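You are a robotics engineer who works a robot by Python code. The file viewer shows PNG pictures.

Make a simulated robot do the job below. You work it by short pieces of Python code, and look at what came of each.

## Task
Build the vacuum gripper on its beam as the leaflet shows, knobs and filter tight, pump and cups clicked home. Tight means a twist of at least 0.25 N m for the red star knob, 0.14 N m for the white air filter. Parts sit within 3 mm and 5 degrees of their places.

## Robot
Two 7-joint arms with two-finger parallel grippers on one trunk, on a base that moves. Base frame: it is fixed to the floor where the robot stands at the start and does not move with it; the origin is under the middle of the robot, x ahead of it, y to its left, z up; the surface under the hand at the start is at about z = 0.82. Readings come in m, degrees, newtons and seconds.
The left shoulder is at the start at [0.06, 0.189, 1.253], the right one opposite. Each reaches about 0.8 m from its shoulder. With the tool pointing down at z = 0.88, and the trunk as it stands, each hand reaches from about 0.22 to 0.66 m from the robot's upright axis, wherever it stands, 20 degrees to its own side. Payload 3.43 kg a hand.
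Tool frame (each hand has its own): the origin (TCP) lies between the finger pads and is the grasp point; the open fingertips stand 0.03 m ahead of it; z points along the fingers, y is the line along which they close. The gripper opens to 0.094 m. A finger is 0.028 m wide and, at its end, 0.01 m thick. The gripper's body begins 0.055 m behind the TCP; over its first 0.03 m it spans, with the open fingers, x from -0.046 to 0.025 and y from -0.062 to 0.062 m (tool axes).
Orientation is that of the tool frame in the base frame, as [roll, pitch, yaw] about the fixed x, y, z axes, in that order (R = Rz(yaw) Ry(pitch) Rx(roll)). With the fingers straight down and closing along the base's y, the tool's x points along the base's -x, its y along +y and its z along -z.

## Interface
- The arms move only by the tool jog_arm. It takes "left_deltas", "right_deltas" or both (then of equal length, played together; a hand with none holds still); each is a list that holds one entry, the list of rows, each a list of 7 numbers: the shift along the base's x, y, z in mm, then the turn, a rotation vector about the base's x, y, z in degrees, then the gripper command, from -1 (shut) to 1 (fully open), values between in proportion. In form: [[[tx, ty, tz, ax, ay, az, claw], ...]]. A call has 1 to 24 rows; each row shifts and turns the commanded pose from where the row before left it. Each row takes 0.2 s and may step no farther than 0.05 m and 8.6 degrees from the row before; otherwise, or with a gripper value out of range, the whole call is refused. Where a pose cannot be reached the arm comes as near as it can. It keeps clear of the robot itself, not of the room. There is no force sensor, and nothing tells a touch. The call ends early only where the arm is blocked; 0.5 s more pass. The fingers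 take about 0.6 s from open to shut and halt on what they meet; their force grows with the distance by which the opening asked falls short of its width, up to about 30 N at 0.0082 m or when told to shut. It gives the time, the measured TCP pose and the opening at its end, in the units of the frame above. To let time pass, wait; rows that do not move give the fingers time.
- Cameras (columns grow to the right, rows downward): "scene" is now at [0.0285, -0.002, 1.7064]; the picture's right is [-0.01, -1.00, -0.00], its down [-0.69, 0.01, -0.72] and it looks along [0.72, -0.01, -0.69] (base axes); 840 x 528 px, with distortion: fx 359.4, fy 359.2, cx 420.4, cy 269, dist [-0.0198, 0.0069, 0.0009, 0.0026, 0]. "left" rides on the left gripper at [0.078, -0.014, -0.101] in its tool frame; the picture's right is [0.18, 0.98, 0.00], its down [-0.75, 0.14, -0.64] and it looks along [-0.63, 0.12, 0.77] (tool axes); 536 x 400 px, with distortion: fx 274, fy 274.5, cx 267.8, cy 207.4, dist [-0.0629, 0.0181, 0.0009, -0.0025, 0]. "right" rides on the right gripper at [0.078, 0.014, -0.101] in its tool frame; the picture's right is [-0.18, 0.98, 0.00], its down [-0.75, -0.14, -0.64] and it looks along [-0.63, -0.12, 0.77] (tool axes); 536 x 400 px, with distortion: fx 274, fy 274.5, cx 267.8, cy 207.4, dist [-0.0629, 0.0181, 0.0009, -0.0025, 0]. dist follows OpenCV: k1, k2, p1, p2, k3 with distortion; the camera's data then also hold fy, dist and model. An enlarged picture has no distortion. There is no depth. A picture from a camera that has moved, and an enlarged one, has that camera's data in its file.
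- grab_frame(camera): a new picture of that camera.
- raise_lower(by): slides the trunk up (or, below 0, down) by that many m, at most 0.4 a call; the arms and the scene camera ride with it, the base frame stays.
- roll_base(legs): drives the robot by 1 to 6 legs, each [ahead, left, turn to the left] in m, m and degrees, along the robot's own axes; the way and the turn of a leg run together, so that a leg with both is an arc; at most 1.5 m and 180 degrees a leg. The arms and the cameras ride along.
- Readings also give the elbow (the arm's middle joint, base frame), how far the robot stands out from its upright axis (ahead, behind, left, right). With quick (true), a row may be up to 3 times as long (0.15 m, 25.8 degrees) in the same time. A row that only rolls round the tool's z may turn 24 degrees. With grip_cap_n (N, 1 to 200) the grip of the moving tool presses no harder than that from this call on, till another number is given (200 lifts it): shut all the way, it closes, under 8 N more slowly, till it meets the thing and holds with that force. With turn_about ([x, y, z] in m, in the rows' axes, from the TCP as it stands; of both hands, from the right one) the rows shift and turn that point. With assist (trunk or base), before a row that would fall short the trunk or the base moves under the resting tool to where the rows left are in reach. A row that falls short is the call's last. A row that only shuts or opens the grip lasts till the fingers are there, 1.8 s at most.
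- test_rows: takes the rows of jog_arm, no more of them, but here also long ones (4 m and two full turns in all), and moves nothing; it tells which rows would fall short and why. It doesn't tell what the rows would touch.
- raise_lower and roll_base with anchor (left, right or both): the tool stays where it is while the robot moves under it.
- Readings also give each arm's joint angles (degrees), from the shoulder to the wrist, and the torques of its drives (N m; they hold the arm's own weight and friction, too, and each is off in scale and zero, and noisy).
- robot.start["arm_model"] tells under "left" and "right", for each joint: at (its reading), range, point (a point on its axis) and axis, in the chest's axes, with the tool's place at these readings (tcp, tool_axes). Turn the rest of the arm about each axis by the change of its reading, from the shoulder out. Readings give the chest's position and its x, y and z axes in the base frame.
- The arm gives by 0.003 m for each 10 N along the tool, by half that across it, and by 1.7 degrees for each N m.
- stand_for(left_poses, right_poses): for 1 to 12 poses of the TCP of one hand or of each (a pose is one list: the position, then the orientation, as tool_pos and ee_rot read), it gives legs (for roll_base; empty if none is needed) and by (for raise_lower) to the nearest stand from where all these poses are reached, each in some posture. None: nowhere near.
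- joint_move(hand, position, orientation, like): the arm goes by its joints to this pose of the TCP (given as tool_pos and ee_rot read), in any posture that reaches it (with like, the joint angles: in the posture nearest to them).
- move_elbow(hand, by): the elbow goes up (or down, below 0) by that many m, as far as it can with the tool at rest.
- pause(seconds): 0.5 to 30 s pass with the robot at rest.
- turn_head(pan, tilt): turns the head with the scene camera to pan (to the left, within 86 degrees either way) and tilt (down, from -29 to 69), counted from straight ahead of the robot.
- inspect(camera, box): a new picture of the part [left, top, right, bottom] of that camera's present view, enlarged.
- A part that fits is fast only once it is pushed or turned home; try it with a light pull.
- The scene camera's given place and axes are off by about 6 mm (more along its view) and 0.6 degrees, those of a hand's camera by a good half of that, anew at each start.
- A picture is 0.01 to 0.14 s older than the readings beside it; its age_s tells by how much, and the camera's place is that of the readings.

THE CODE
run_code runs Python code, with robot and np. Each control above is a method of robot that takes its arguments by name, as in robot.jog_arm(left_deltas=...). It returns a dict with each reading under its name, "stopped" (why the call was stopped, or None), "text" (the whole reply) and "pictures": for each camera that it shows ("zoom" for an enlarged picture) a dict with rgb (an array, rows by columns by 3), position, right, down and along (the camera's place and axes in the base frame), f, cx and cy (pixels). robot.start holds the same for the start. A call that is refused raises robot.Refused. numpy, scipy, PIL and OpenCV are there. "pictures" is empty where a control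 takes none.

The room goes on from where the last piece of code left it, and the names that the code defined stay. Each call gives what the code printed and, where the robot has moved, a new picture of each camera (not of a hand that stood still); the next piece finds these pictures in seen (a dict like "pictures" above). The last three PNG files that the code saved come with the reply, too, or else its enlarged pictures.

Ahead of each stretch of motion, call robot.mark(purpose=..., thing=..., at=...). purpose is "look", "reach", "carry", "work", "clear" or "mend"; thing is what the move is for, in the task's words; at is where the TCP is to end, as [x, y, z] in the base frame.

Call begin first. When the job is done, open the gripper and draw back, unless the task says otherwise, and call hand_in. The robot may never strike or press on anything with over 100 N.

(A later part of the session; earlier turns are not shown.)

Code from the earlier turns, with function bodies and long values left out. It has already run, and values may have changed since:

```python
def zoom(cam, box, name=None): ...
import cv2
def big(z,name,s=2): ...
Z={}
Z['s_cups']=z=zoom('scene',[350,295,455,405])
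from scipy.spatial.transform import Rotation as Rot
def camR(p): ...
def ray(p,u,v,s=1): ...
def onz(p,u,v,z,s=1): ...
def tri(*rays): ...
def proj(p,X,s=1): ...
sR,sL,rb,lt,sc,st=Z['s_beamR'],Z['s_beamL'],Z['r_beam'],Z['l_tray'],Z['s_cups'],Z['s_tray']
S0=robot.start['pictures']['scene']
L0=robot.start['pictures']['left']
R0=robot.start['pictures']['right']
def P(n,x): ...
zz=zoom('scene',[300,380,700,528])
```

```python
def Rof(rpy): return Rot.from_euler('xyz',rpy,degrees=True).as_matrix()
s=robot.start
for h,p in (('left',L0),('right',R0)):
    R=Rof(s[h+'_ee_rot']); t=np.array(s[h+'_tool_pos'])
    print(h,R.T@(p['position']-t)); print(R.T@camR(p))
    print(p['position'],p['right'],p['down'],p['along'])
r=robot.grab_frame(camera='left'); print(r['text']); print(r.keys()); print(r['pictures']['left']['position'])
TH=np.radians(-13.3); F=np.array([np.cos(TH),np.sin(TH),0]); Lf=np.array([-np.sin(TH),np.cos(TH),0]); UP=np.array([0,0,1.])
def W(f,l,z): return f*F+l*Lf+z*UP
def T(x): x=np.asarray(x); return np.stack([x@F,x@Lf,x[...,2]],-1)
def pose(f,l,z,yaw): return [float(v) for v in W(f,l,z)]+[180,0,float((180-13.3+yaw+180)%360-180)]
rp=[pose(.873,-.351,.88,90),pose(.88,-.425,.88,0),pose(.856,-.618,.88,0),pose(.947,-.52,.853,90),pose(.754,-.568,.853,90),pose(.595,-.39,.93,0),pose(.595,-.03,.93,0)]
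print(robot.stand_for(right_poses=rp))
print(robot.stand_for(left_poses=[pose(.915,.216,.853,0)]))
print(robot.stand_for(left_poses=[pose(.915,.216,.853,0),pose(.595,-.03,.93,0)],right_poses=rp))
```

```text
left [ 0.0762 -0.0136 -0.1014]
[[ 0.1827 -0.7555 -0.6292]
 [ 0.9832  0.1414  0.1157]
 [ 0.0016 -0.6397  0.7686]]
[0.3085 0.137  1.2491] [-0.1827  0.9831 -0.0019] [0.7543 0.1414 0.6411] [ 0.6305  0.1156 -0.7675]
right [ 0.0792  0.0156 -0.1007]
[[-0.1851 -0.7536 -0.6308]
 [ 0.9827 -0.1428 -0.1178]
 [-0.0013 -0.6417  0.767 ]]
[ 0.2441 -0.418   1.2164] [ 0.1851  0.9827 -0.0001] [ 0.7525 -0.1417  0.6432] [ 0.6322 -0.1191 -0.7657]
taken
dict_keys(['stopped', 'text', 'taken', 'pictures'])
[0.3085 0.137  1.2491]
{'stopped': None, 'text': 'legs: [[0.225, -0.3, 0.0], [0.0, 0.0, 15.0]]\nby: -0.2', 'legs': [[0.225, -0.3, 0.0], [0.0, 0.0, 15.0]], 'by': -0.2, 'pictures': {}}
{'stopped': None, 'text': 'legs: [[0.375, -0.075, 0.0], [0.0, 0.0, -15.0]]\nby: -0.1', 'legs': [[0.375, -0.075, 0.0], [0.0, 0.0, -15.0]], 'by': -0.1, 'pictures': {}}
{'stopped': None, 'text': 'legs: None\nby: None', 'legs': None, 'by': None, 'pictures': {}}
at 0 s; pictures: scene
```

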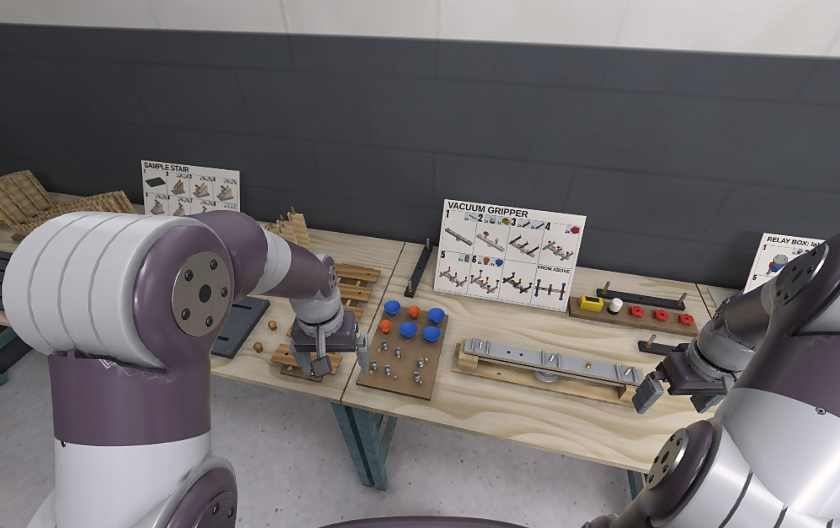

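```python
RD=np.diag([-1.,1,-1])
def Rz(d): return Rot.from_euler('z',d,degrees=True).as_matrix()
CMD={h:dict(p=np.array(s[h+'_tool_pos']),R=RD.copy(),g=1.0) for h in ('left','right')}
LOG=[]; LAST=dict(robot.start)
def show(r,hands=('left','right')):
    print('t',r.get('time'),'stopped',r.get('stopped'))
    for h in hands:
        if h+'_tool_pos' in r:
            p=np.array(r[h+'_tool_pos']); R=Rof(r[h+'_ee_rot'])
            print(h,'pos',p,'T',T(p),'err mm',np.round(1000*(p-CMD[h]['p']),1),'rot err',np.round(Rot.from_matrix(R@CMD[h]['R'].T).as_rotvec(degrees=True),2),'w',r[h+'_width'])
            print('   q',r[h+'_joint angles'],'tq',r[h+'_joint torques'])
def jog(hand,rows,quiet=False,**kw):
    global LAST
    rows=[[float(x) for x in row] for row in rows]
    r=robot.jog_arm(**{hand+'_deltas':[rows]},**kw)
    c=CMD[hand]
    for row in rows:
        c['p']=c['p']+np.array(row[:3])/1000; c['R']=Rot.from_rotvec(row[3:6],degrees=True).as_matrix()@c['R']; c['g']=row[6]
    LAST=r; LOG.append(dict(hand=hand,r=r,p=c['p'].copy(),R=c['R'].copy(),g=c['g']))
    if not quiet: show(r,(hand,))
    if r.get('stopped'): print('STOPPED',r['text'])
    return r
def ease(n):
    t=np.arange(n+1)/n
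    return 0.5*(t+ (3*t**2-2*t**3))
rows=[]
e=np.diff(ease(18))
for d in e: rows.append([0,0,80*d,0,0,118*d,1])
robot.mark(purpose='reach',thing='white air filter',at=[0.3235,-0.4338,1.196])
r=jog('right',rows)
print(r['text'])
```

```text
t 4.8 stopped None
right pos [ 0.3215 -0.4333  1.1976] T [ 0.4126 -0.3477  1.1976] err mm [-2.   0.5  1.7] rot err [ 0.09  0.05 -0.  ] w 0.0938
   q [43.2, 11.6, 9.9, 106.7, 0.2, 51.8, -161.4] tq [0.7, -6.95, -6.68, -3.37, -0.1, 0.02, -0.12]
time: 4.8
left_tool_pos: [0.385, 0.1508, 1.1481]
left_ee_rot: [180.0, 0.0, 180.0]
left_width: 0.0938
left_joint angles: [-6.5, 9.5, 16.0, 114.4, 0.0, 40.1, 6.5]
left_joint torques: [0.35, -6.56, -5.96, -4.56, 0.1, -0.03, 0.04]
left_elbow: [0.1862, 0.1752, 1.5343]
right_tool_pos: [0.3215, -0.4333, 1.1976]
right_ee_rot: [-180.0, 0.1, -62.0]
right_width: 0.0938
right_joint angles: [43.2, 11.6, 9.9, 106.7, 0.2, 51.8, -161.4]
right_joint torques: [0.7, -6.95, -6.68, -3.37, -0.1, 0.02, -0.12]
right_elbow: [0.147, -0.2724, 1.5462]
right joints allow a turn about the tool's z of: [330.0, -10.0]
trunk travel left (down, up): [-0.825, 0.165]
robot x, y, heading: [0.0002, 0.0027, 0.1]
stands out: [0.432, 0.23, 0.261, 0.534]
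chest position: [0.0013, -0.0018, 1.2526]
chest axes: [[1.0, 0.0, -0.001], [0.0, 1.0, 0.0007], [0.001, -0.0007, 1.0]]
head pan, tilt: [-0.5, 43.6]
at 5 s; pictures: scene, right
```

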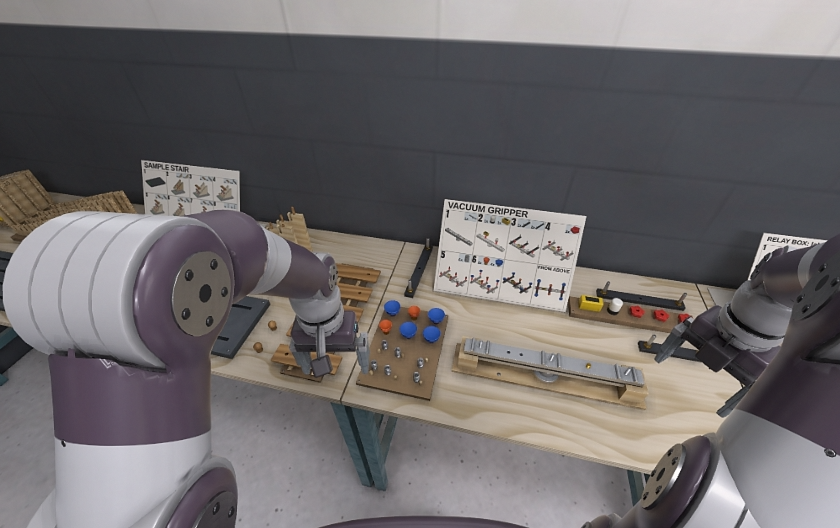

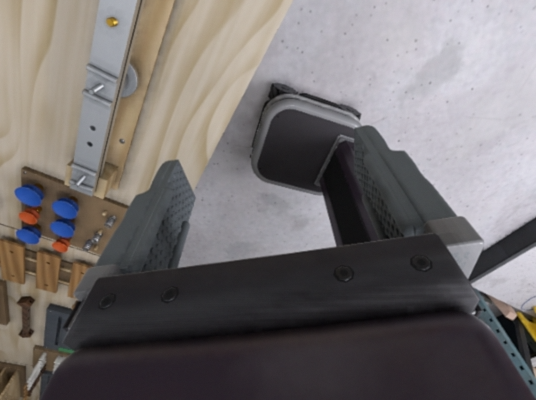

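```python
R1=seen['right']; print(R1['position'], Rof(r['right_ee_rot']).T@(R1['position']-np.array(r['right_tool_pos'])))
Z['r1_base']=z=zoom('right',[230,70,430,250]); big(z,'a.png',2)
Z['r1_beam']=z=zoom('right',[20,0,180,120]); big(z,'b.png',2)
Z['r1_beam2']=z=zoom('right',[0,130,160,260]); big(z,'c.png',2)
```

```text
[ 0.3433 -0.5093  1.2978] [ 0.0772  0.0164 -0.1003]
at 5 s; pictures: a.png, b.png, c.png
```

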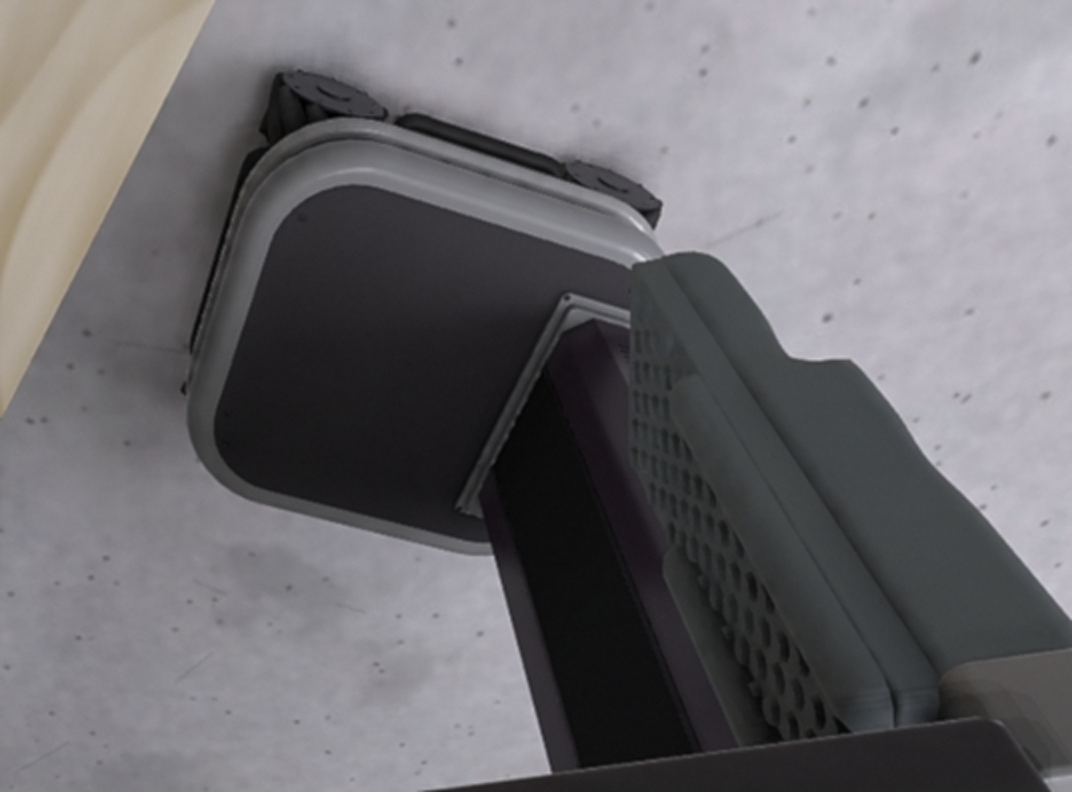

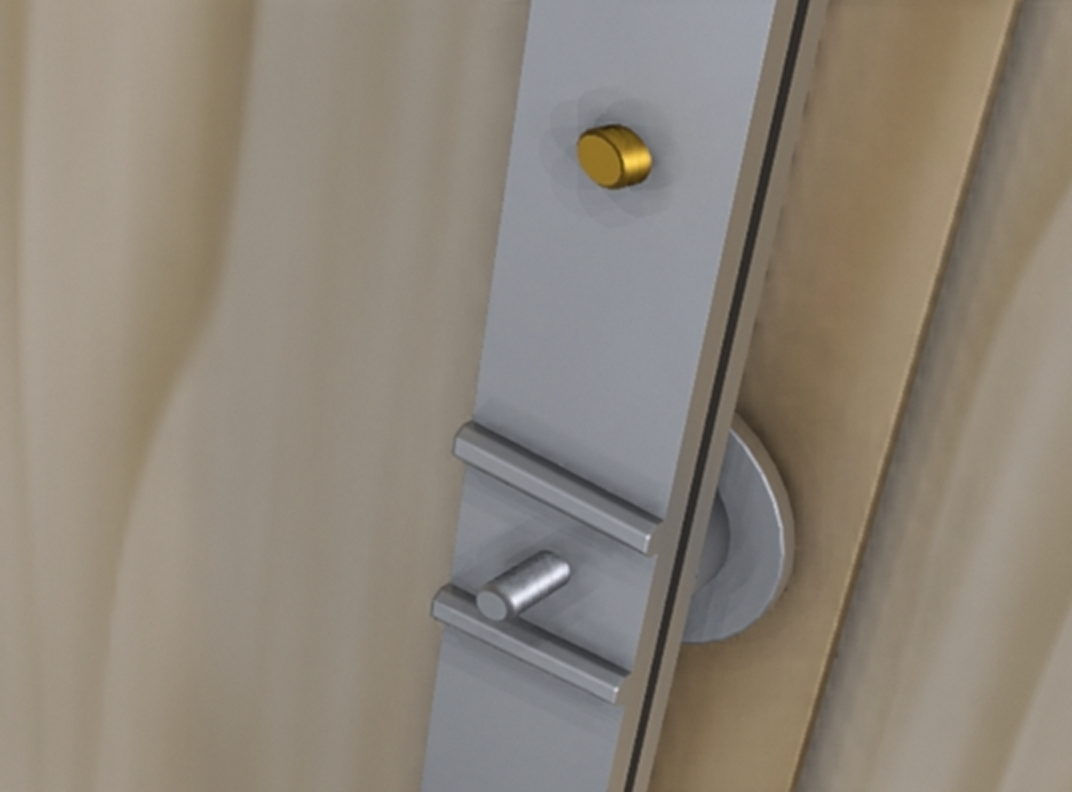

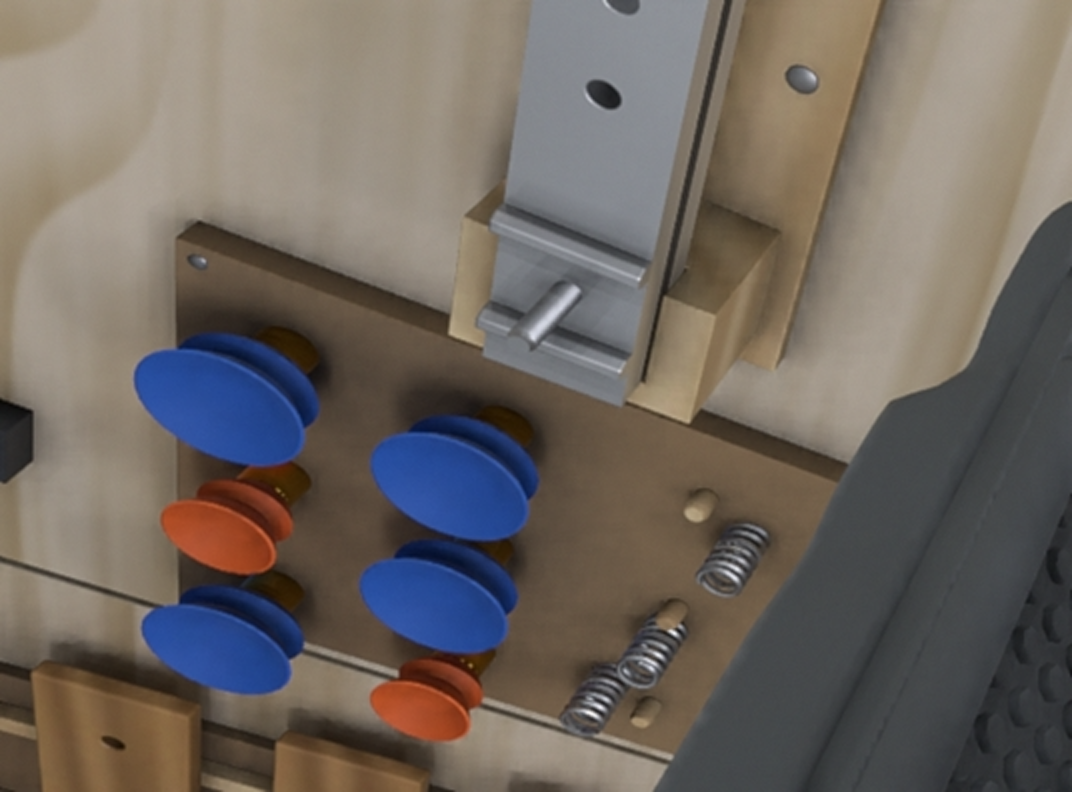

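```python
a,b,c=Z['r1_base'],Z['r1_beam'],Z['r1_beam2']
for zz in (0.2,0.25,0.3):
    print(zz,[np.round(onz(a,u,v,zz,2),3) for u,v in ((567,296),(459,507),(590,322),(487,478),(290,215),(222,440))])
def pt(n,res): print(n,res[0],'T',T(res[0]),res[1])
pt('nip top',tri(ray(rb,615,490,2),ray(b,600,159,2),ray(sR,502,333,1.5)))
pt('studM top',tri(ray(rb,977,541,2),ray(b,492,604,2),ray(sR,95,214,1.5)))
pt('studL top',tri(ray(c,522,338,2),ray(sL,357,178,1.5)))
pt('h1',tri(ray(c,603,94,2),ray(sL,670,308,1.5)))
pt('rivet',tri(ray(c,802,78,2),ray(sL,558,560,1.5)))
pt('rivet2',tri(ray(c,198,261,2),ray(sc,1255,202,2)))
pt('orange1',tri(ray(sc,680,283,2),ray(lt,549,592,2),ray(c,420,713,2)))
pt('orange2',tri(ray(sc,952,147,2),ray(lt,367,649,2),ray(c,218,535,2)))
pt('blue1',tri(ray(sc,744,110,2),ray(lt,508,688,2),ray(c,216,650,2)))
pt('spring1',tri(ray(sc,667,449,2),ray(lt,563,484,2),ray(c,583,718,2)))
# arm model
AM=robot.start['arm_model']
def fk(h,q,full=False):
    m=AM[h]; R=np.eye(3); t=np.zeros(3); pts=[]
    for i in range(7):
        ax=np.array(m['axis'][i]); ax=ax/np.linalg.norm(ax); p=np.array(m['point'][i])
        pts.append(R@p+t)
        Ri=Rot.from_rotvec(ax*np.radians(q[i]-m['at'][i])).as_matrix()
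        t=t+R@(p-Ri@p); R=R@Ri
    X=R@np.array(m['tcp'])+t; RR=R@np.array(m['tool_axes']).T
    return (X,RR,pts) if full else (X,RR)
X,RR=fk('right',r['right_joint angles']); print(np.array(r['chest position'])+X, r['right_tool_pos'],CMD['right']['p'])
```

```text
0.2 [array([-0.106, -0.112,  0.2  ]), array([-0.107,  0.159,  0.2  ]), array([-0.142, -0.093,  0.2  ]), array([-0.121,  0.113,  0.2  ]), array([ 0.186, -0.107,  0.2  ]), array([0.177, 0.154, 0.2  ])]
0.25 [array([-0.086, -0.13 ,  0.25 ]), array([-0.087,  0.128,  0.25 ]), array([-0.119, -0.112,  0.25 ]), array([-0.1  ,  0.084,  0.25 ]), array([ 0.193, -0.125,  0.25 ]), array([0.185, 0.124, 0.25 ])]
0.3 [array([-0.065, -0.148,  0.3  ]), array([-0.066,  0.098,  0.3  ]), array([-0.097, -0.131,  0.3  ]), array([-0.079,  0.056,  0.3  ]), array([ 0.2  , -0.144,  0.3  ]), array([0.193, 0.094, 0.3  ])]
nip top [ 0.5082 -0.4226  0.9178] T [ 0.5918 -0.2944  0.9178] [np.float64(2.64), np.float64(3.25), np.float64(1.97)]
studM top [ 0.5302 -0.337   0.9302] T [ 0.5935 -0.206   0.9302] [np.float64(2.63), np.float64(2.81), np.float64(1.1)]
studL top [ 0.5736 -0.1632  0.9275] T [ 0.5957 -0.0269  0.9275] [np.float64(0.12), np.float64(0.12)]
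h1 [ 0.5553 -0.2351  0.9037] T [ 0.5945 -0.1011  0.9037] [np.float64(1.19), np.float64(1.19)]
rivet [ 0.53   -0.2147  0.8388] T [ 0.5652 -0.087   0.8388] [np.float64(2.09), np.float64(2.09)]
rivet2 [ 0.7252 -0.0851  0.8416] T [0.7253 0.084  0.8416] [np.float64(0.86), np.float64(0.86)]
orange1 [0.6706 0.096  0.8744] T [0.6305 0.2477 0.8744] [np.float64(2.57), np.float64(2.64), np.float64(0.11)]
orange2 [0.7238 0.0141 0.8734] T [0.7011 0.1803 0.8734] [np.float64(2.72), np.float64(2.9), np.float64(0.44)]
blue1 [0.7385 0.08   0.8743] T [0.7003 0.2477 0.8743] [np.float64(2.28), np.float64(2.33), np.float64(0.13)]
spring1 [0.618  0.0973 0.8623] T [0.5791 0.2369 0.8623] [np.float64(2.0), np.float64(2.68), np.float64(0.95)]
[ 0.3202 -0.4332  1.1993] [0.3215, -0.4333, 1.1976] [ 0.3235 -0.4338  1.1959]
at 5 s; pictures: none, as the robot has not moved
```

```python
def test_pose(hand,stand,f,l,z,yaw):
    # stand=(f,l,heading rel table); pose as it would be seen from the robot where it stands now
    d=Rz(-stand[2])@np.array([f-stand[0],l-stand[1],0]); d[2]=z
    R=Rz(yaw-stand[2])@RD
    c=CMD[hand]; dp=(d-c['p'])*1000
    y0=np.degrees(np.arctan2(*(c['R']@RD.T)[[1,0],0])); dy=(yaw-stand[2])-y0
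    rows=[[dp[0],dp[1],0,0,0,dy,1],[0,0,dp[2],0,0,0,1]]
    r=robot.test_rows(**{hand+'_deltas':[[[float(x) for x in q] for q in rows]]})
    return np.round(d,3),r['text']
for stand in ((0.355,-0.22,0),(0.345,-0.30,0)):
    print('STAND',stand)
    for n,h,p in (('B','right',(.94,-.48,.853,90)),('Bhi','right',(.94,-.48,.95,90)),('studR','right',(.595,-.389,.94,0)),('studRhi','right',(.595,-.389,1.02,0)),('studRn','right',(.555,-.389,.935,0)),('studM','right',(.595,-.206,.94,0)),('pumpP','right',(.595,-.117,.94,90)),('A','left',(.87,.216,.853,0)),('studL','left',(.555,-.027,.935,0))):
        print(n,*test_pose(h,stand,*p))
```

```text
STAND (0.355, -0.22, 0)
B [ 0.585 -0.26   0.853] right hand would fall short: row 1, 2 (row 1: joint 6 at its end (1 is at the shoulder); short by 0.179 m and 16.0 degrees; another posture of the arm reaches the last pose; with assist the robot looks for a place from which the rows are in reach)
Bhi [ 0.585 -0.26   0.95 ] right hand would fall short: row 1, 2 (row 1: joint 6 at its end (1 is at the shoulder); short by 0.179 m and 16.0 degrees; another posture of the arm reaches the last pose; with assist the robot looks for a place from which the rows are in reach)
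studR [ 0.24  -0.169  0.94 ] right hand would fall short: row 2 (row 2: the arm would meet the robot's body; short by 0.115 m and 0.0 degrees; the last pose is in reach with the trunk moved by 0.05 m; with assist the robot looks for a place from which the rows are in reach)
studRhi [ 0.24  -0.169  1.02 ] right hand would fall short: row 2 (row 2: the arm would meet the robot's body; short by 0.034 m and 0.0 degrees; the last pose is in reach with the trunk moved by -0.05 m; with assist the robot looks for a place from which the rows are in reach)
studRn [ 0.2   -0.169  0.935] right hand would fall short: row 1, 2 (row 1: joint 2, 4 at its end (1 is at the shoulder); short by 0.064 m and 25.0 degrees; the last pose is in reach with the trunk moved by 0.05 m; with assist the robot looks for a place from which the rows are in reach)
studM [0.24  0.014 0.94 ] right hand would fall short: row 2 (row 2: the arm would meet the robot's body; short by 0.115 m and 0.0 degrees; the last pose is in reach with the trunk moved by 0.05 m; with assist the robot looks for a place from which the rows are in reach)
pumpP [0.24  0.103 0.94 ] every row is in reach
A [0.515 0.436 0.853] left hand would fall short: row 1, 2 (row 1: joint 6 at its end (1 is at the shoulder); short by 0.057 m and 0.0 degrees; another posture of the arm reaches the last pose; with assist the robot looks for a place from which the rows are in reach)
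studL [0.2   0.193 0.935] left hand would fall short: row 1, 2 (row 1: joint 2, 4 at its end (1 is at the shoulder); short by 0.024 m and 0.0 degrees; the last pose is in reach with the trunk moved by 0.05 m; with assist the robot looks for a place from which the rows are in reach)
STAND (0.345, -0.3, 0)
B [ 0.595 -0.18   0.853] right hand would fall short: row 1, 2 (row 1: joint 6 at its end (1 is at the shoulder); short by 0.196 m and 15.0 degrees; another posture of the arm reaches the last pose; with assist the robot looks for a place from which the rows are in reach)
Bhi [ 0.595 -0.18   0.95 ] right hand would fall short: row 1, 2 (row 1: joint 6 at its end (1 is at the shoulder); short by 0.196 m and 15.0 degrees; another posture of the arm reaches the last pose; with assist the robot looks for a place from which the rows are in reach)
studR [ 0.25  -0.089  0.94 ] right hand would fall short: row 2 (row 2: the arm would meet the robot's body; short by 0.115 m and 0.0 degrees; the last pose is in reach with the trunk moved by 0.05 m; with assist the robot looks for a place from which the rows are in reach)
studRhi [ 0.25  -0.089  1.02 ] right hand would fall short: row 2 (row 2: the arm would meet the robot's body; short by 0.034 m and 0.0 degrees; the last pose is in reach with the trunk moved by -0.05 m; with assist the robot looks for a place from which the rows are in reach)
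studRn [ 0.21  -0.089  0.935] right hand would fall short: row 2 (row 2: the arm would meet the robot's body; short by 0.12 m and 0.0 degrees; the last pose is in reach with the trunk moved by 0.05 m; with assist the robot looks for a place from which the rows are in reach)
studM [0.25  0.094 0.94 ] right hand would fall short: row 2 (row 2: the arm would meet the robot's body; short by 0.115 m and 0.0 degrees; the last pose is in reach with the trunk moved by 0.05 m; with assist the robot looks for a place from which the rows are in reach)
pumpP [0.25  0.183 0.94 ] right hand would fall short: row 1 (row 1: the arm would meet the other arm; short by 0.052 m and 2.0 degrees; another posture of the arm reaches the last pose; with assist the robot looks for a place from which the rows are in reach)
A [0.525 0.516 0.853] left hand would fall short: row 1, 2 (row 1: joint 6 at its end (1 is at the shoulder); short by 0.121 m and 0.0 degrees; no clear posture reaches the last pose from here; it does with the base 0.1 m ahead and 0.0 to the left; it does with the tool turned by [21.0, -21.0, 0.0] degrees about the base axes; with assist the robot looks for a place from which the rows are in reach)
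studL [0.21  0.273 0.935] every row is in reach
at 5 s; pictures: scene
```

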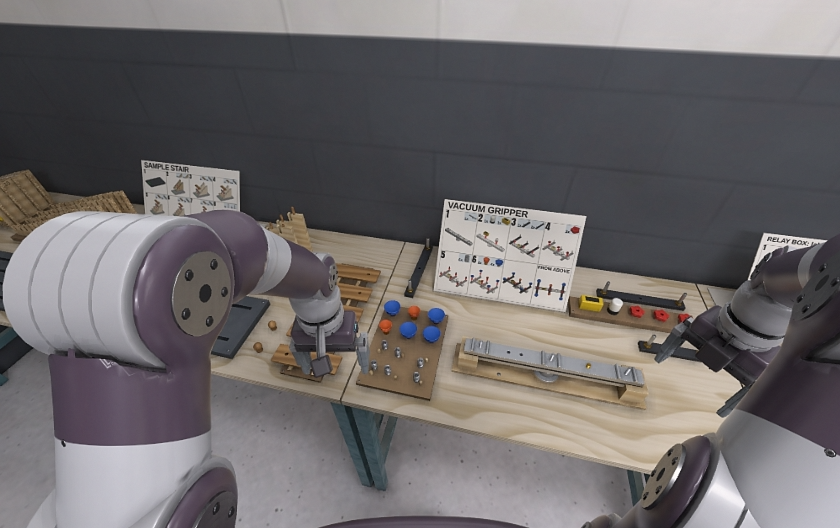

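```python
def yaw_of(R): M=R@RD.T; return np.degrees(np.arctan2(M[1,0],M[0,0]))
def spin_test(x,y,z):
    c=CMD['right']; j1=-np.degrees(np.arctan2(y+0.189,x-0.06))
    y0=yaw_of(c['R']); ytar=160-j1
    mid=np.array([0.36,-0.25,1.0])
    jm=-np.degrees(np.arctan2(mid[1]+0.189,mid[0]-0.06)); ym=160-jm
    rows=[list((mid-c['p'])*1000)+[0,0,ym-y0,1], list((np.array([x,y,z])-mid)*1000)+[0,0,ytar-ym,1]]+[[0,0,0,0,0,-106,1]]*3
    return robot.test_rows(right_deltas=[[[float(v) for v in q] for q in rows]])['text']
for y in (-0.22,-0.144,-0.05):
    for x in (0.26,0.275,0.29,0.305):
        print(x,y,spin_test(x,y,0.97)[:150])
def reach_test(x,y,z,yaw):
    c=CMD['right']; y0=yaw_of(c['R'])
    mid=np.array([0.45,-0.25,1.0])
    rows=[list((mid-c['p'])*1000)+[0,0,yaw-y0,1], list((np.array([x,y,z+.06])-mid)*1000)+[0,0,0,1],[0,0,-60,0,0,0,1]]
    return robot.test_rows(right_deltas=[[[float(v) for v in q] for q in rows]])['text']
for x in (0.59,0.60,0.61,0.62): print(x,reach_test(x,-0.189,0.853,90)[:150])
```

```text
0.26 -0.22 right hand would fall short: row 4, 5 (row 4: the arm would meet the robot's body; short by 0.0 m and 82.0 degrees; another posture of the arm reaches
0.275 -0.22 every row is in reach
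0.29 -0.22 every row is in reach
0.305 -0.22 every row is in reach
0.26 -0.144 right hand would fall short: row 4, 5 (row 4: the arm would meet the robot's body; short by 0.0 m and 77.0 degrees; another posture of the arm reaches
0.275 -0.144 every row is in reach
0.29 -0.144 every row is in reach
0.305 -0.144 every row is in reach
0.26 -0.05 right hand would fall short: row 4, 5 (row 4: the arm would meet the robot's body; short by 0.0 m and 56.0 degrees; another posture of the arm reaches
0.275 -0.05 every row is in reach
0.29 -0.05 every row is in reach
0.305 -0.05 every row is in reach
0.59 every row is in reach
0.6 every row is in reach
0.61 every row is in reach
0.62 every row is in reach
at 5 s; pictures: scene
```

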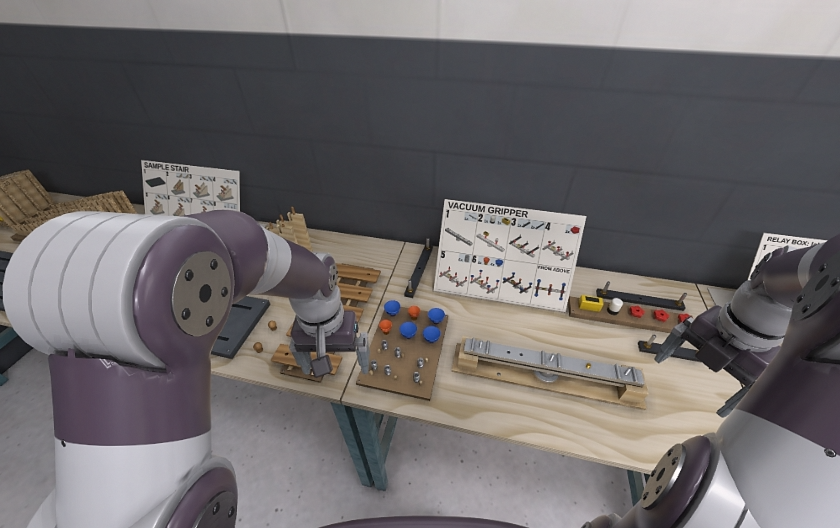

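```python
print('leg feet',[np.round(T(onz(S0,u,v,0)),3) for u,v in ((385,488),(373,487))], 'leg top', np.round(T(onz(S0,370,413,0.78)),3), 'right leg',np.round(T(onz(R0,420,30,0)),3),np.round(T(onz(R0,180,14,0)),3))
TILES0=[zoom('scene',[u,v,u+140,v+88]) for u in (345,465,585) for v in (190,265,335)]
def leg_to(cur,tar):
    th=np.radians(tar[2]-cur[2]); d=(Rz(-cur[2])@np.array([tar[0]-cur[0],tar[1]-cur[1],0]))[:2]
    V=np.eye(2) if abs(th)<1e-4 else np.array([[np.sin(th),-(1-np.cos(th))],[1-np.cos(th),np.sin(th)]])/th
    a=np.linalg.solve(V,d); return [float(a[0]),float(a[1]),float(tar[2]-cur[2])]
BASE=np.array(LAST['robot x, y, heading'])
def drive(f,l,hd):
    global BASE,LAST
    tar=list(W(f,l,0)[:2])+[hd-13.3]
    leg=leg_to(BASE,tar); print('leg',leg)
    r=robot.roll_base(legs=[leg]); nb=np.array(r['robot x, y, heading'])
    Rr=Rz(nb[2]-BASE[2])
    for h in CMD:
        CMD[h]['p']=Rr@(CMD[h]['p']-np.array([BASE[0],BASE[1],0]))+np.array([nb[0],nb[1],0]); CMD[h]['R']=Rr@CMD[h]['R']
    BASE=nb; LAST=r; print('base',nb,T(np.array([nb[0],nb[1],0]))); show(r); return r
robot.mark(purpose='reach',thing='long cross arm',at=[float(v) for v in W(.875,.216,.853)])
r=drive(0.30,-0.09,0)
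```

```text
leg feet [array([0.434, 0.253, 0.   ]), array([0.427, 0.303, 0.   ])] leg top [0.409 0.229 0.78 ] right leg [0.434 0.245 0.   ] [ 0.432 -0.671  0.   ]
leg [0.2882188994436027, -0.12738178400662903, -13.4]
base [  0.2684  -0.1642 -13.6   ] [ 0.299  -0.0981  0.    ]
t 7.3 stopped None
left pos [ 0.6823 -0.1064  1.147 ] T [0.6885 0.0534 1.147 ] err mm [ 5.1  5.2 -0.8] rot err [0.12 0.07 0.1 ] w 0.0938
   q [-6.5, 9.5, 16.0, 114.4, 0.0, 40.2, 6.5] tq [0.54, -6.86, -5.96, -4.3, 0.07, -0.04, 0.05]
right pos [ 0.4833 -0.6592  1.1972] T [ 0.622  -0.5303  1.1972] err mm [4.2 5.7 1.3] rot err [ 0.12 -0.07  0.2 ] w 0.0938
   q [43.1, 11.7, 9.9, 106.6, 0.2, 51.8, -161.3] tq [0.55, -7.38, -6.56, -3.19, -0.06, 0.03, -0.15]
at 7 s; pictures: scene, right, left, 068_zoom.png, 069_zoom.png, 070_zoom.png
```

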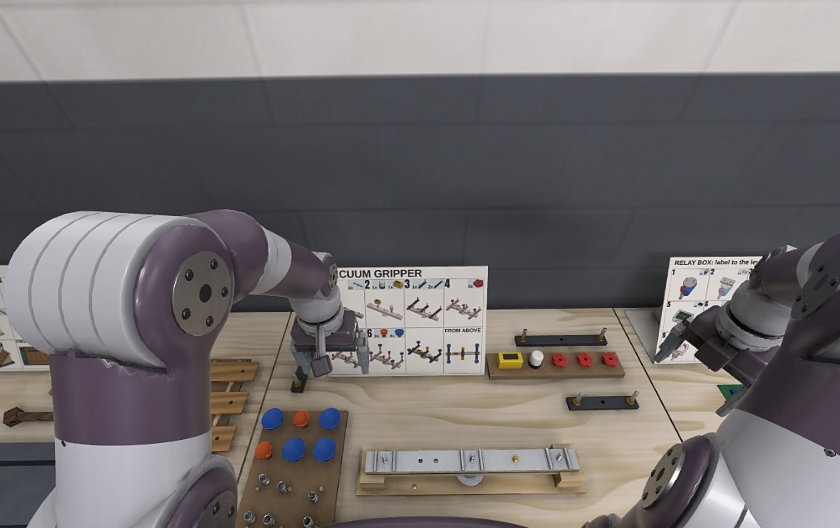

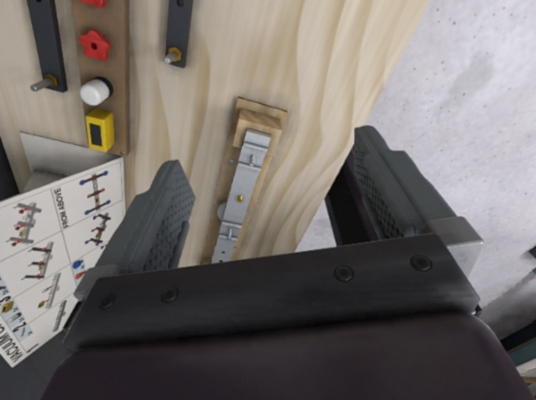

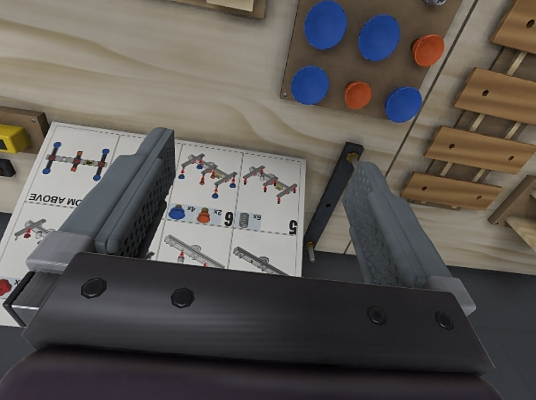

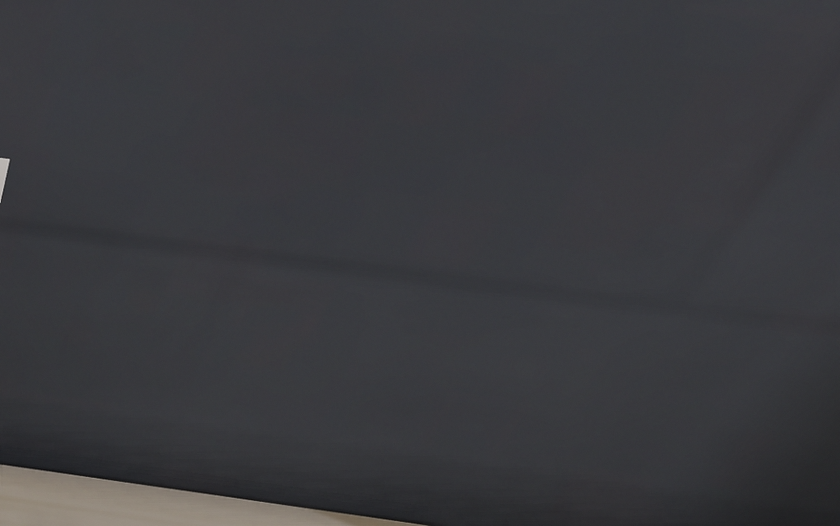

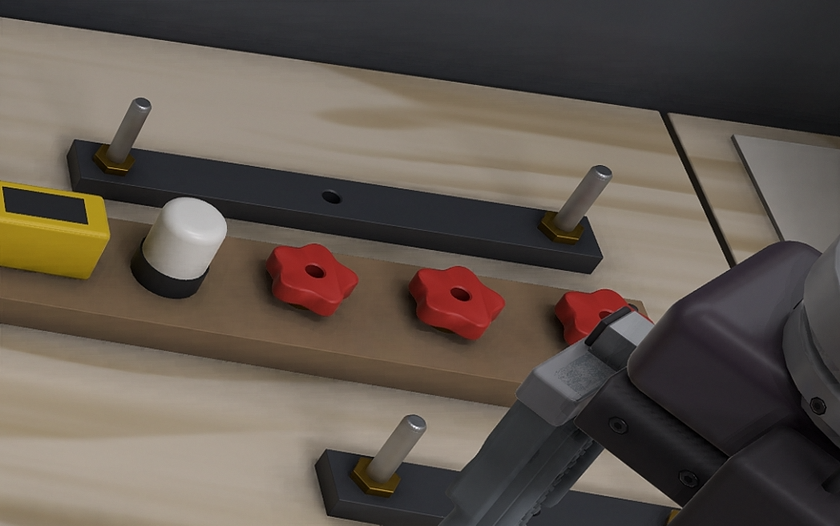

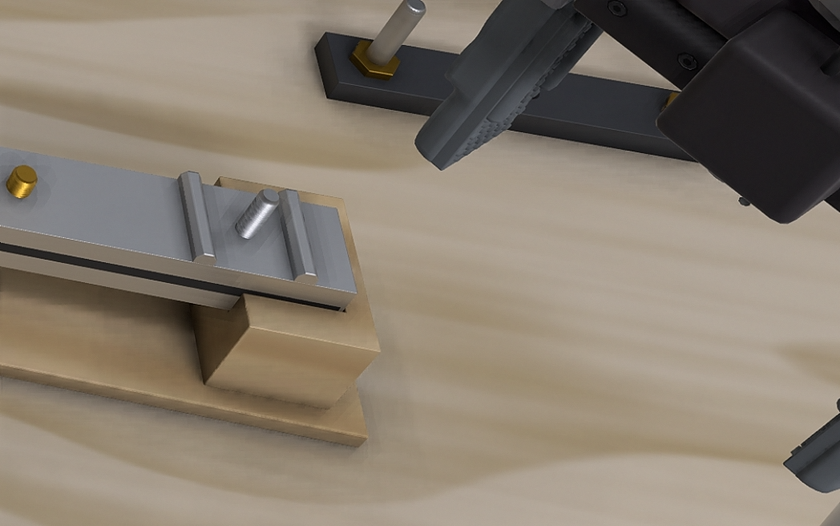

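```python
S2,L2,R2=seen['scene'],seen['left'],seen['right']; ST2=r
print(r['text'])
Z['s2_tray']=z=zoom('scene',[485,320,645,420]); big(z,'a.png',1.5)
Z['s2_beamL']=z=zoom('scene',[350,425,490,513]); big(z,'b.png',1.5)
Z['s2_beamR']=z=zoom('scene',[455,425,595,513]); big(z,'c.png',1.5)
```

```text
time: 7.3
left_tool_pos: [0.6823, -0.1064, 1.147]
left_ee_rot: [179.9, -0.1, 166.4]
left_width: 0.0938
left_joint angles: [-6.5, 9.5, 16.0, 114.4, 0.0, 40.2, 6.5]
left_joint torques: [0.54, -6.86, -5.96, -4.3, 0.07, -0.04, 0.05]
left_elbow: [0.4909, -0.0372, 1.5387]
right_tool_pos: [0.4833, -0.6592, 1.1972]
right_ee_rot: [-179.9, 0.1, -75.5]
right_width: 0.0938
right_joint angles: [43.1, 11.7, 9.9, 106.6, 0.2, 51.8, -161.3]
right_joint torques: [0.55, -7.38, -6.56, -3.19, -0.06, 0.03, -0.15]
right_elbow: [0.3535, -0.4614, 1.5434]
trunk travel left (down, up): [-0.825, 0.165]
robot x, y, heading: [0.2684, -0.1642, -13.6]
stands out: [0.433, 0.255, 0.26, 0.534]
chest position: [0.2736, -0.1627, 1.2534]
chest axes: [[0.9719, -0.2356, -0.002], [0.2356, 0.9719, 0.0012], [0.0017, -0.0017, 1.0]]
head pan, tilt: [-0.5, 43.6]
at 7 s; pictures: a.png, b.png, c.png
```

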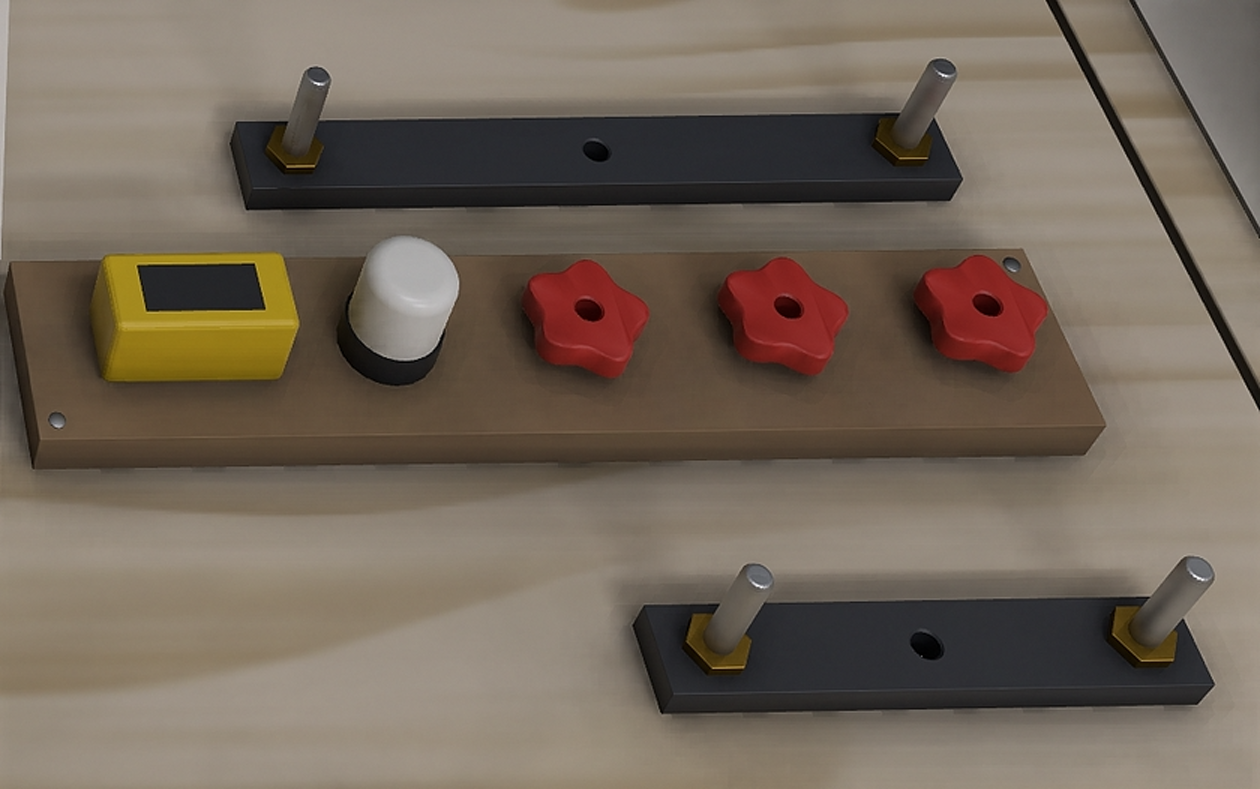

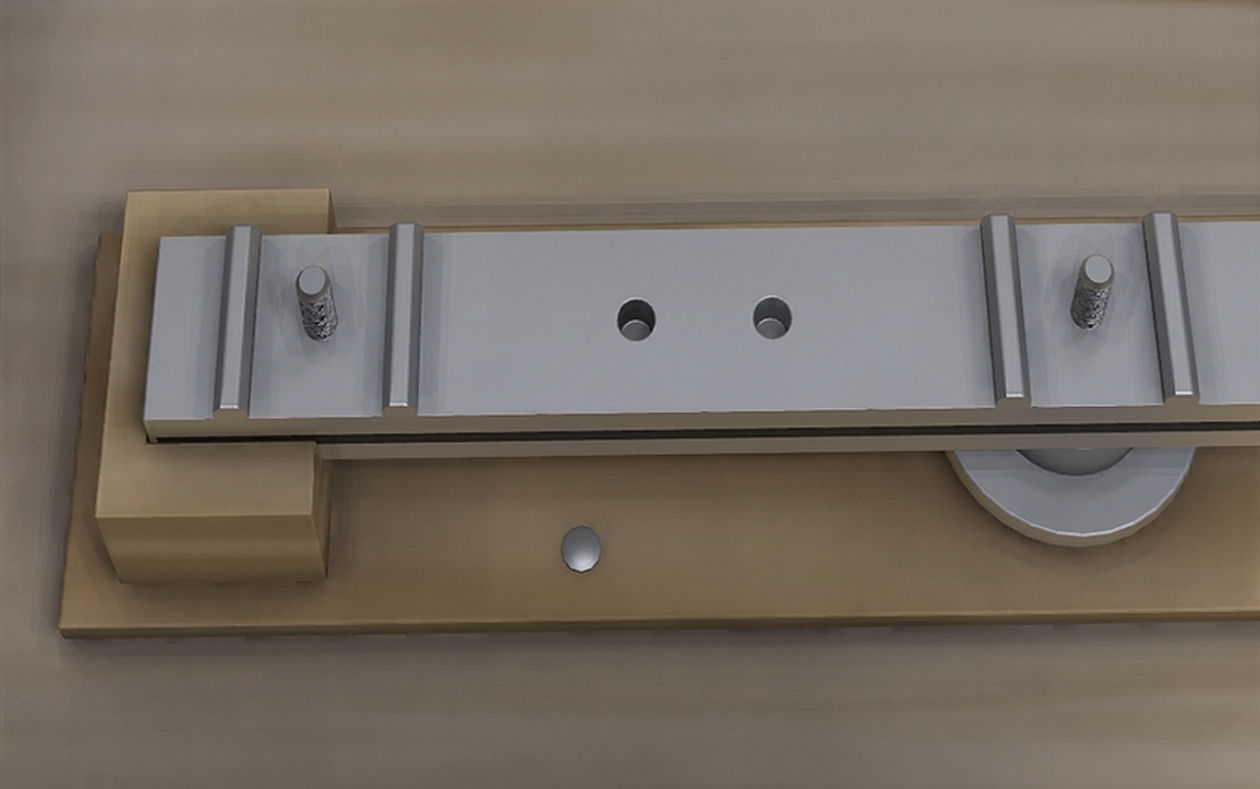

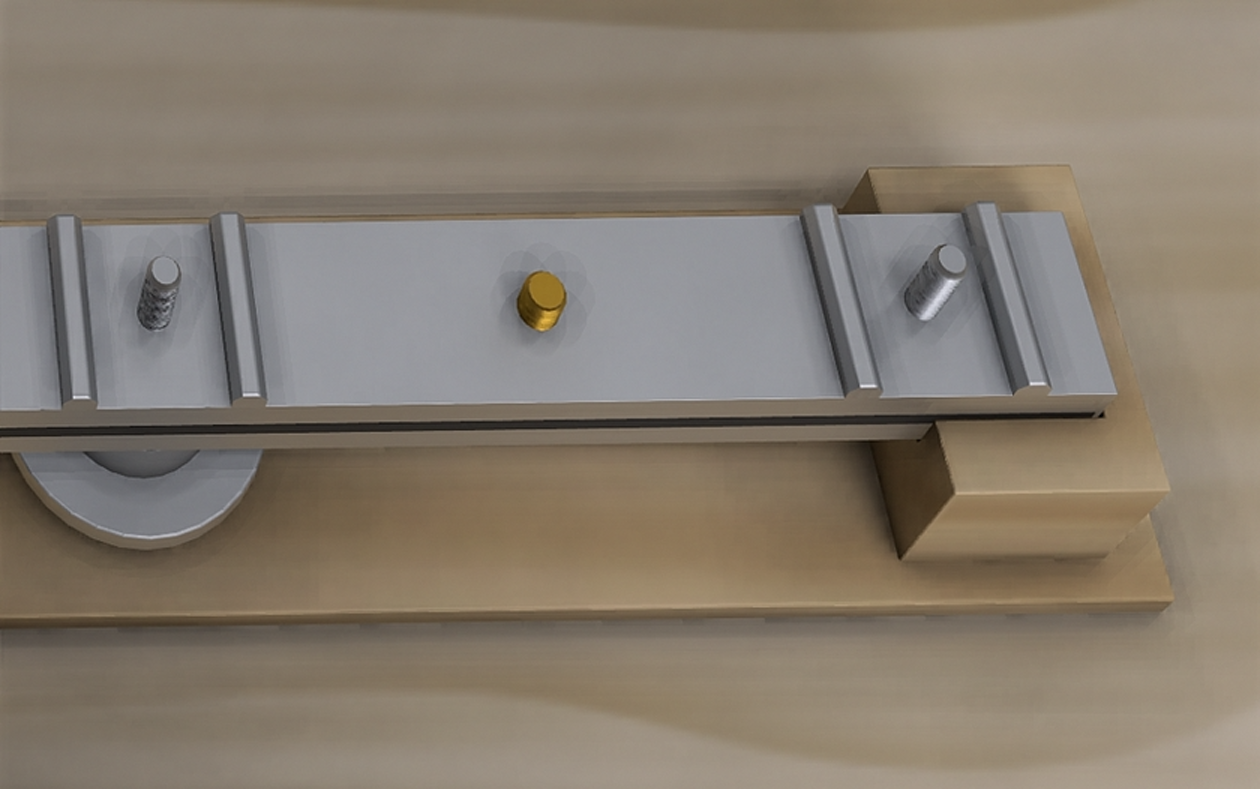

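```python
Z['l2_arm']=z=zoom('left',[255,130,415,275]); big(z,'a.png',2)
Z['r2_tray']=z=zoom('right',[15,0,215,160]); big(z,'b.png',2)
Z['r2_beam']=z=zoom('right',[170,110,320,265]); big(z,'c.png',2)
```

```text
at 7 s; pictures: a.png, b.png, c.png
```

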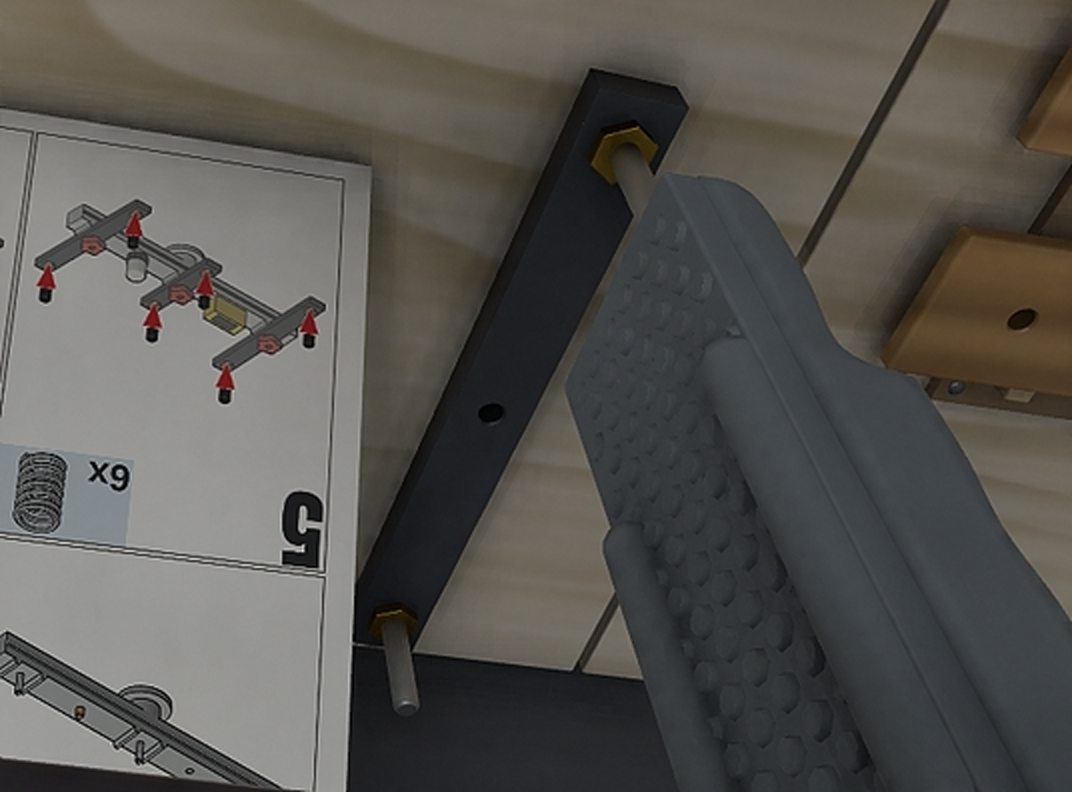

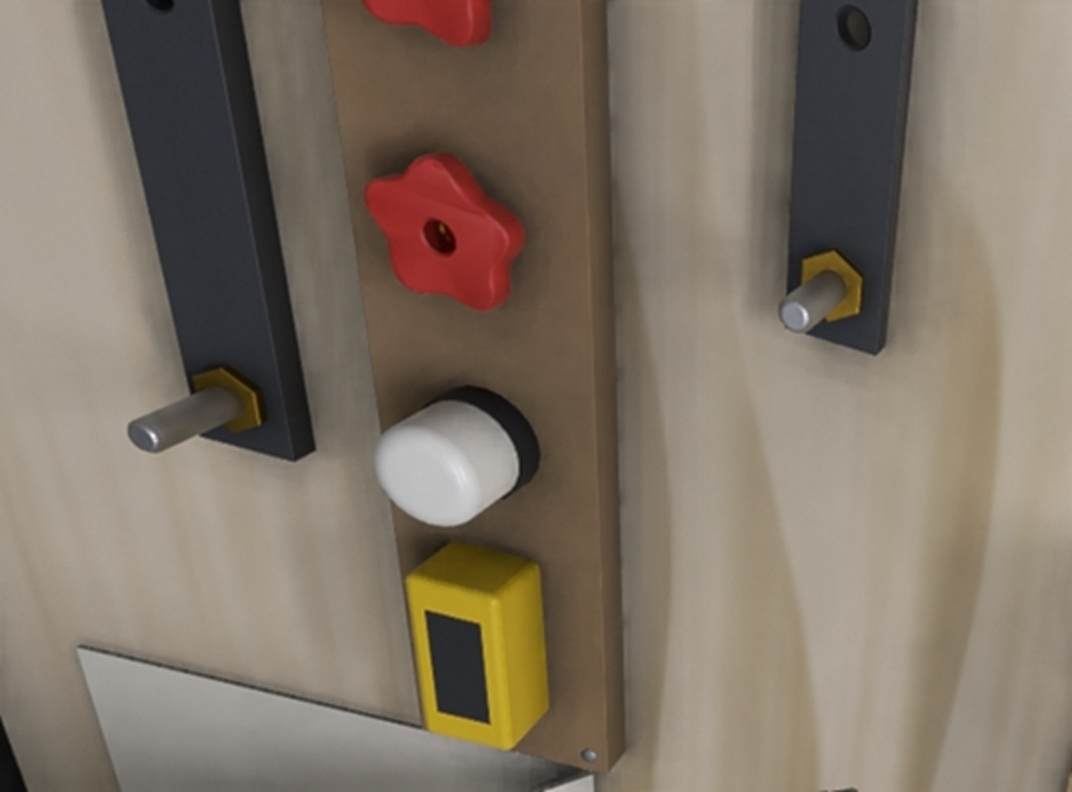

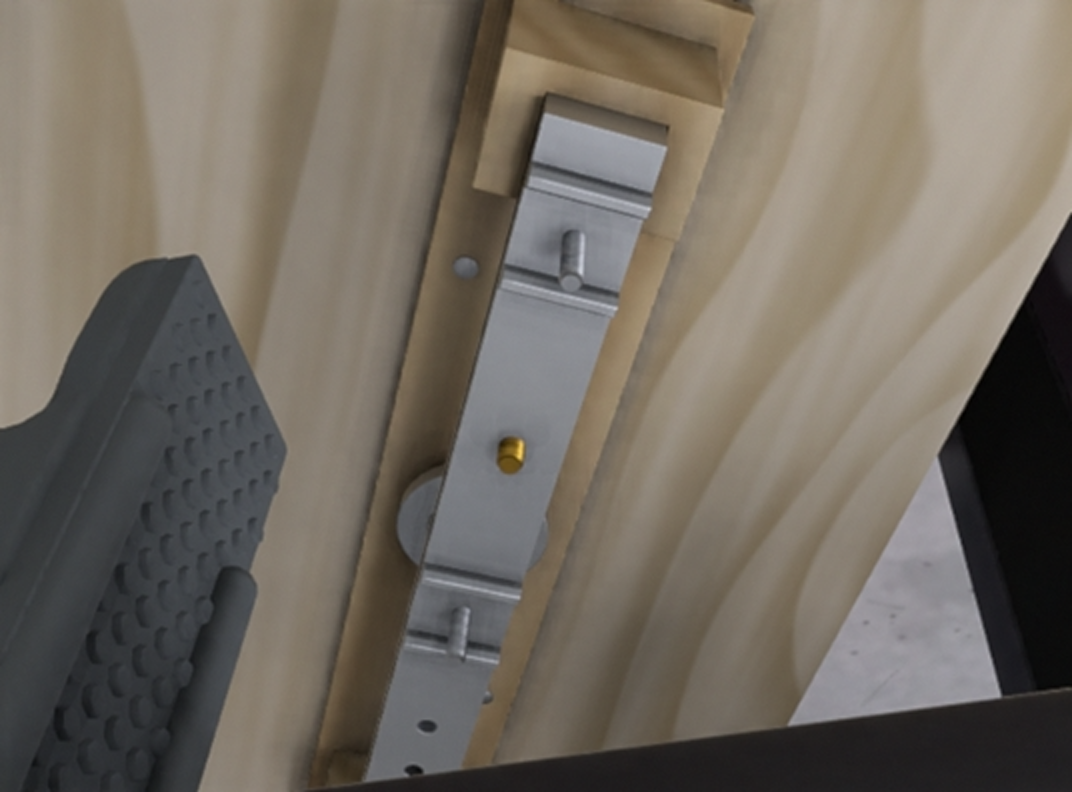

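```python
Z['l2_cups']=z=zoom('left',[270,0,460,140]); big(z,'a.png',2)
Z['s2_cups']=z=zoom('scene',[225,365,365,528]); big(z,'b.png',2)
Z['s2_leaf']=z=zoom('scene',[280,255,500,400]); big(z,'c.png',1.5)
```

```text
at 7 s; pictures: a.png, b.png, c.png
```

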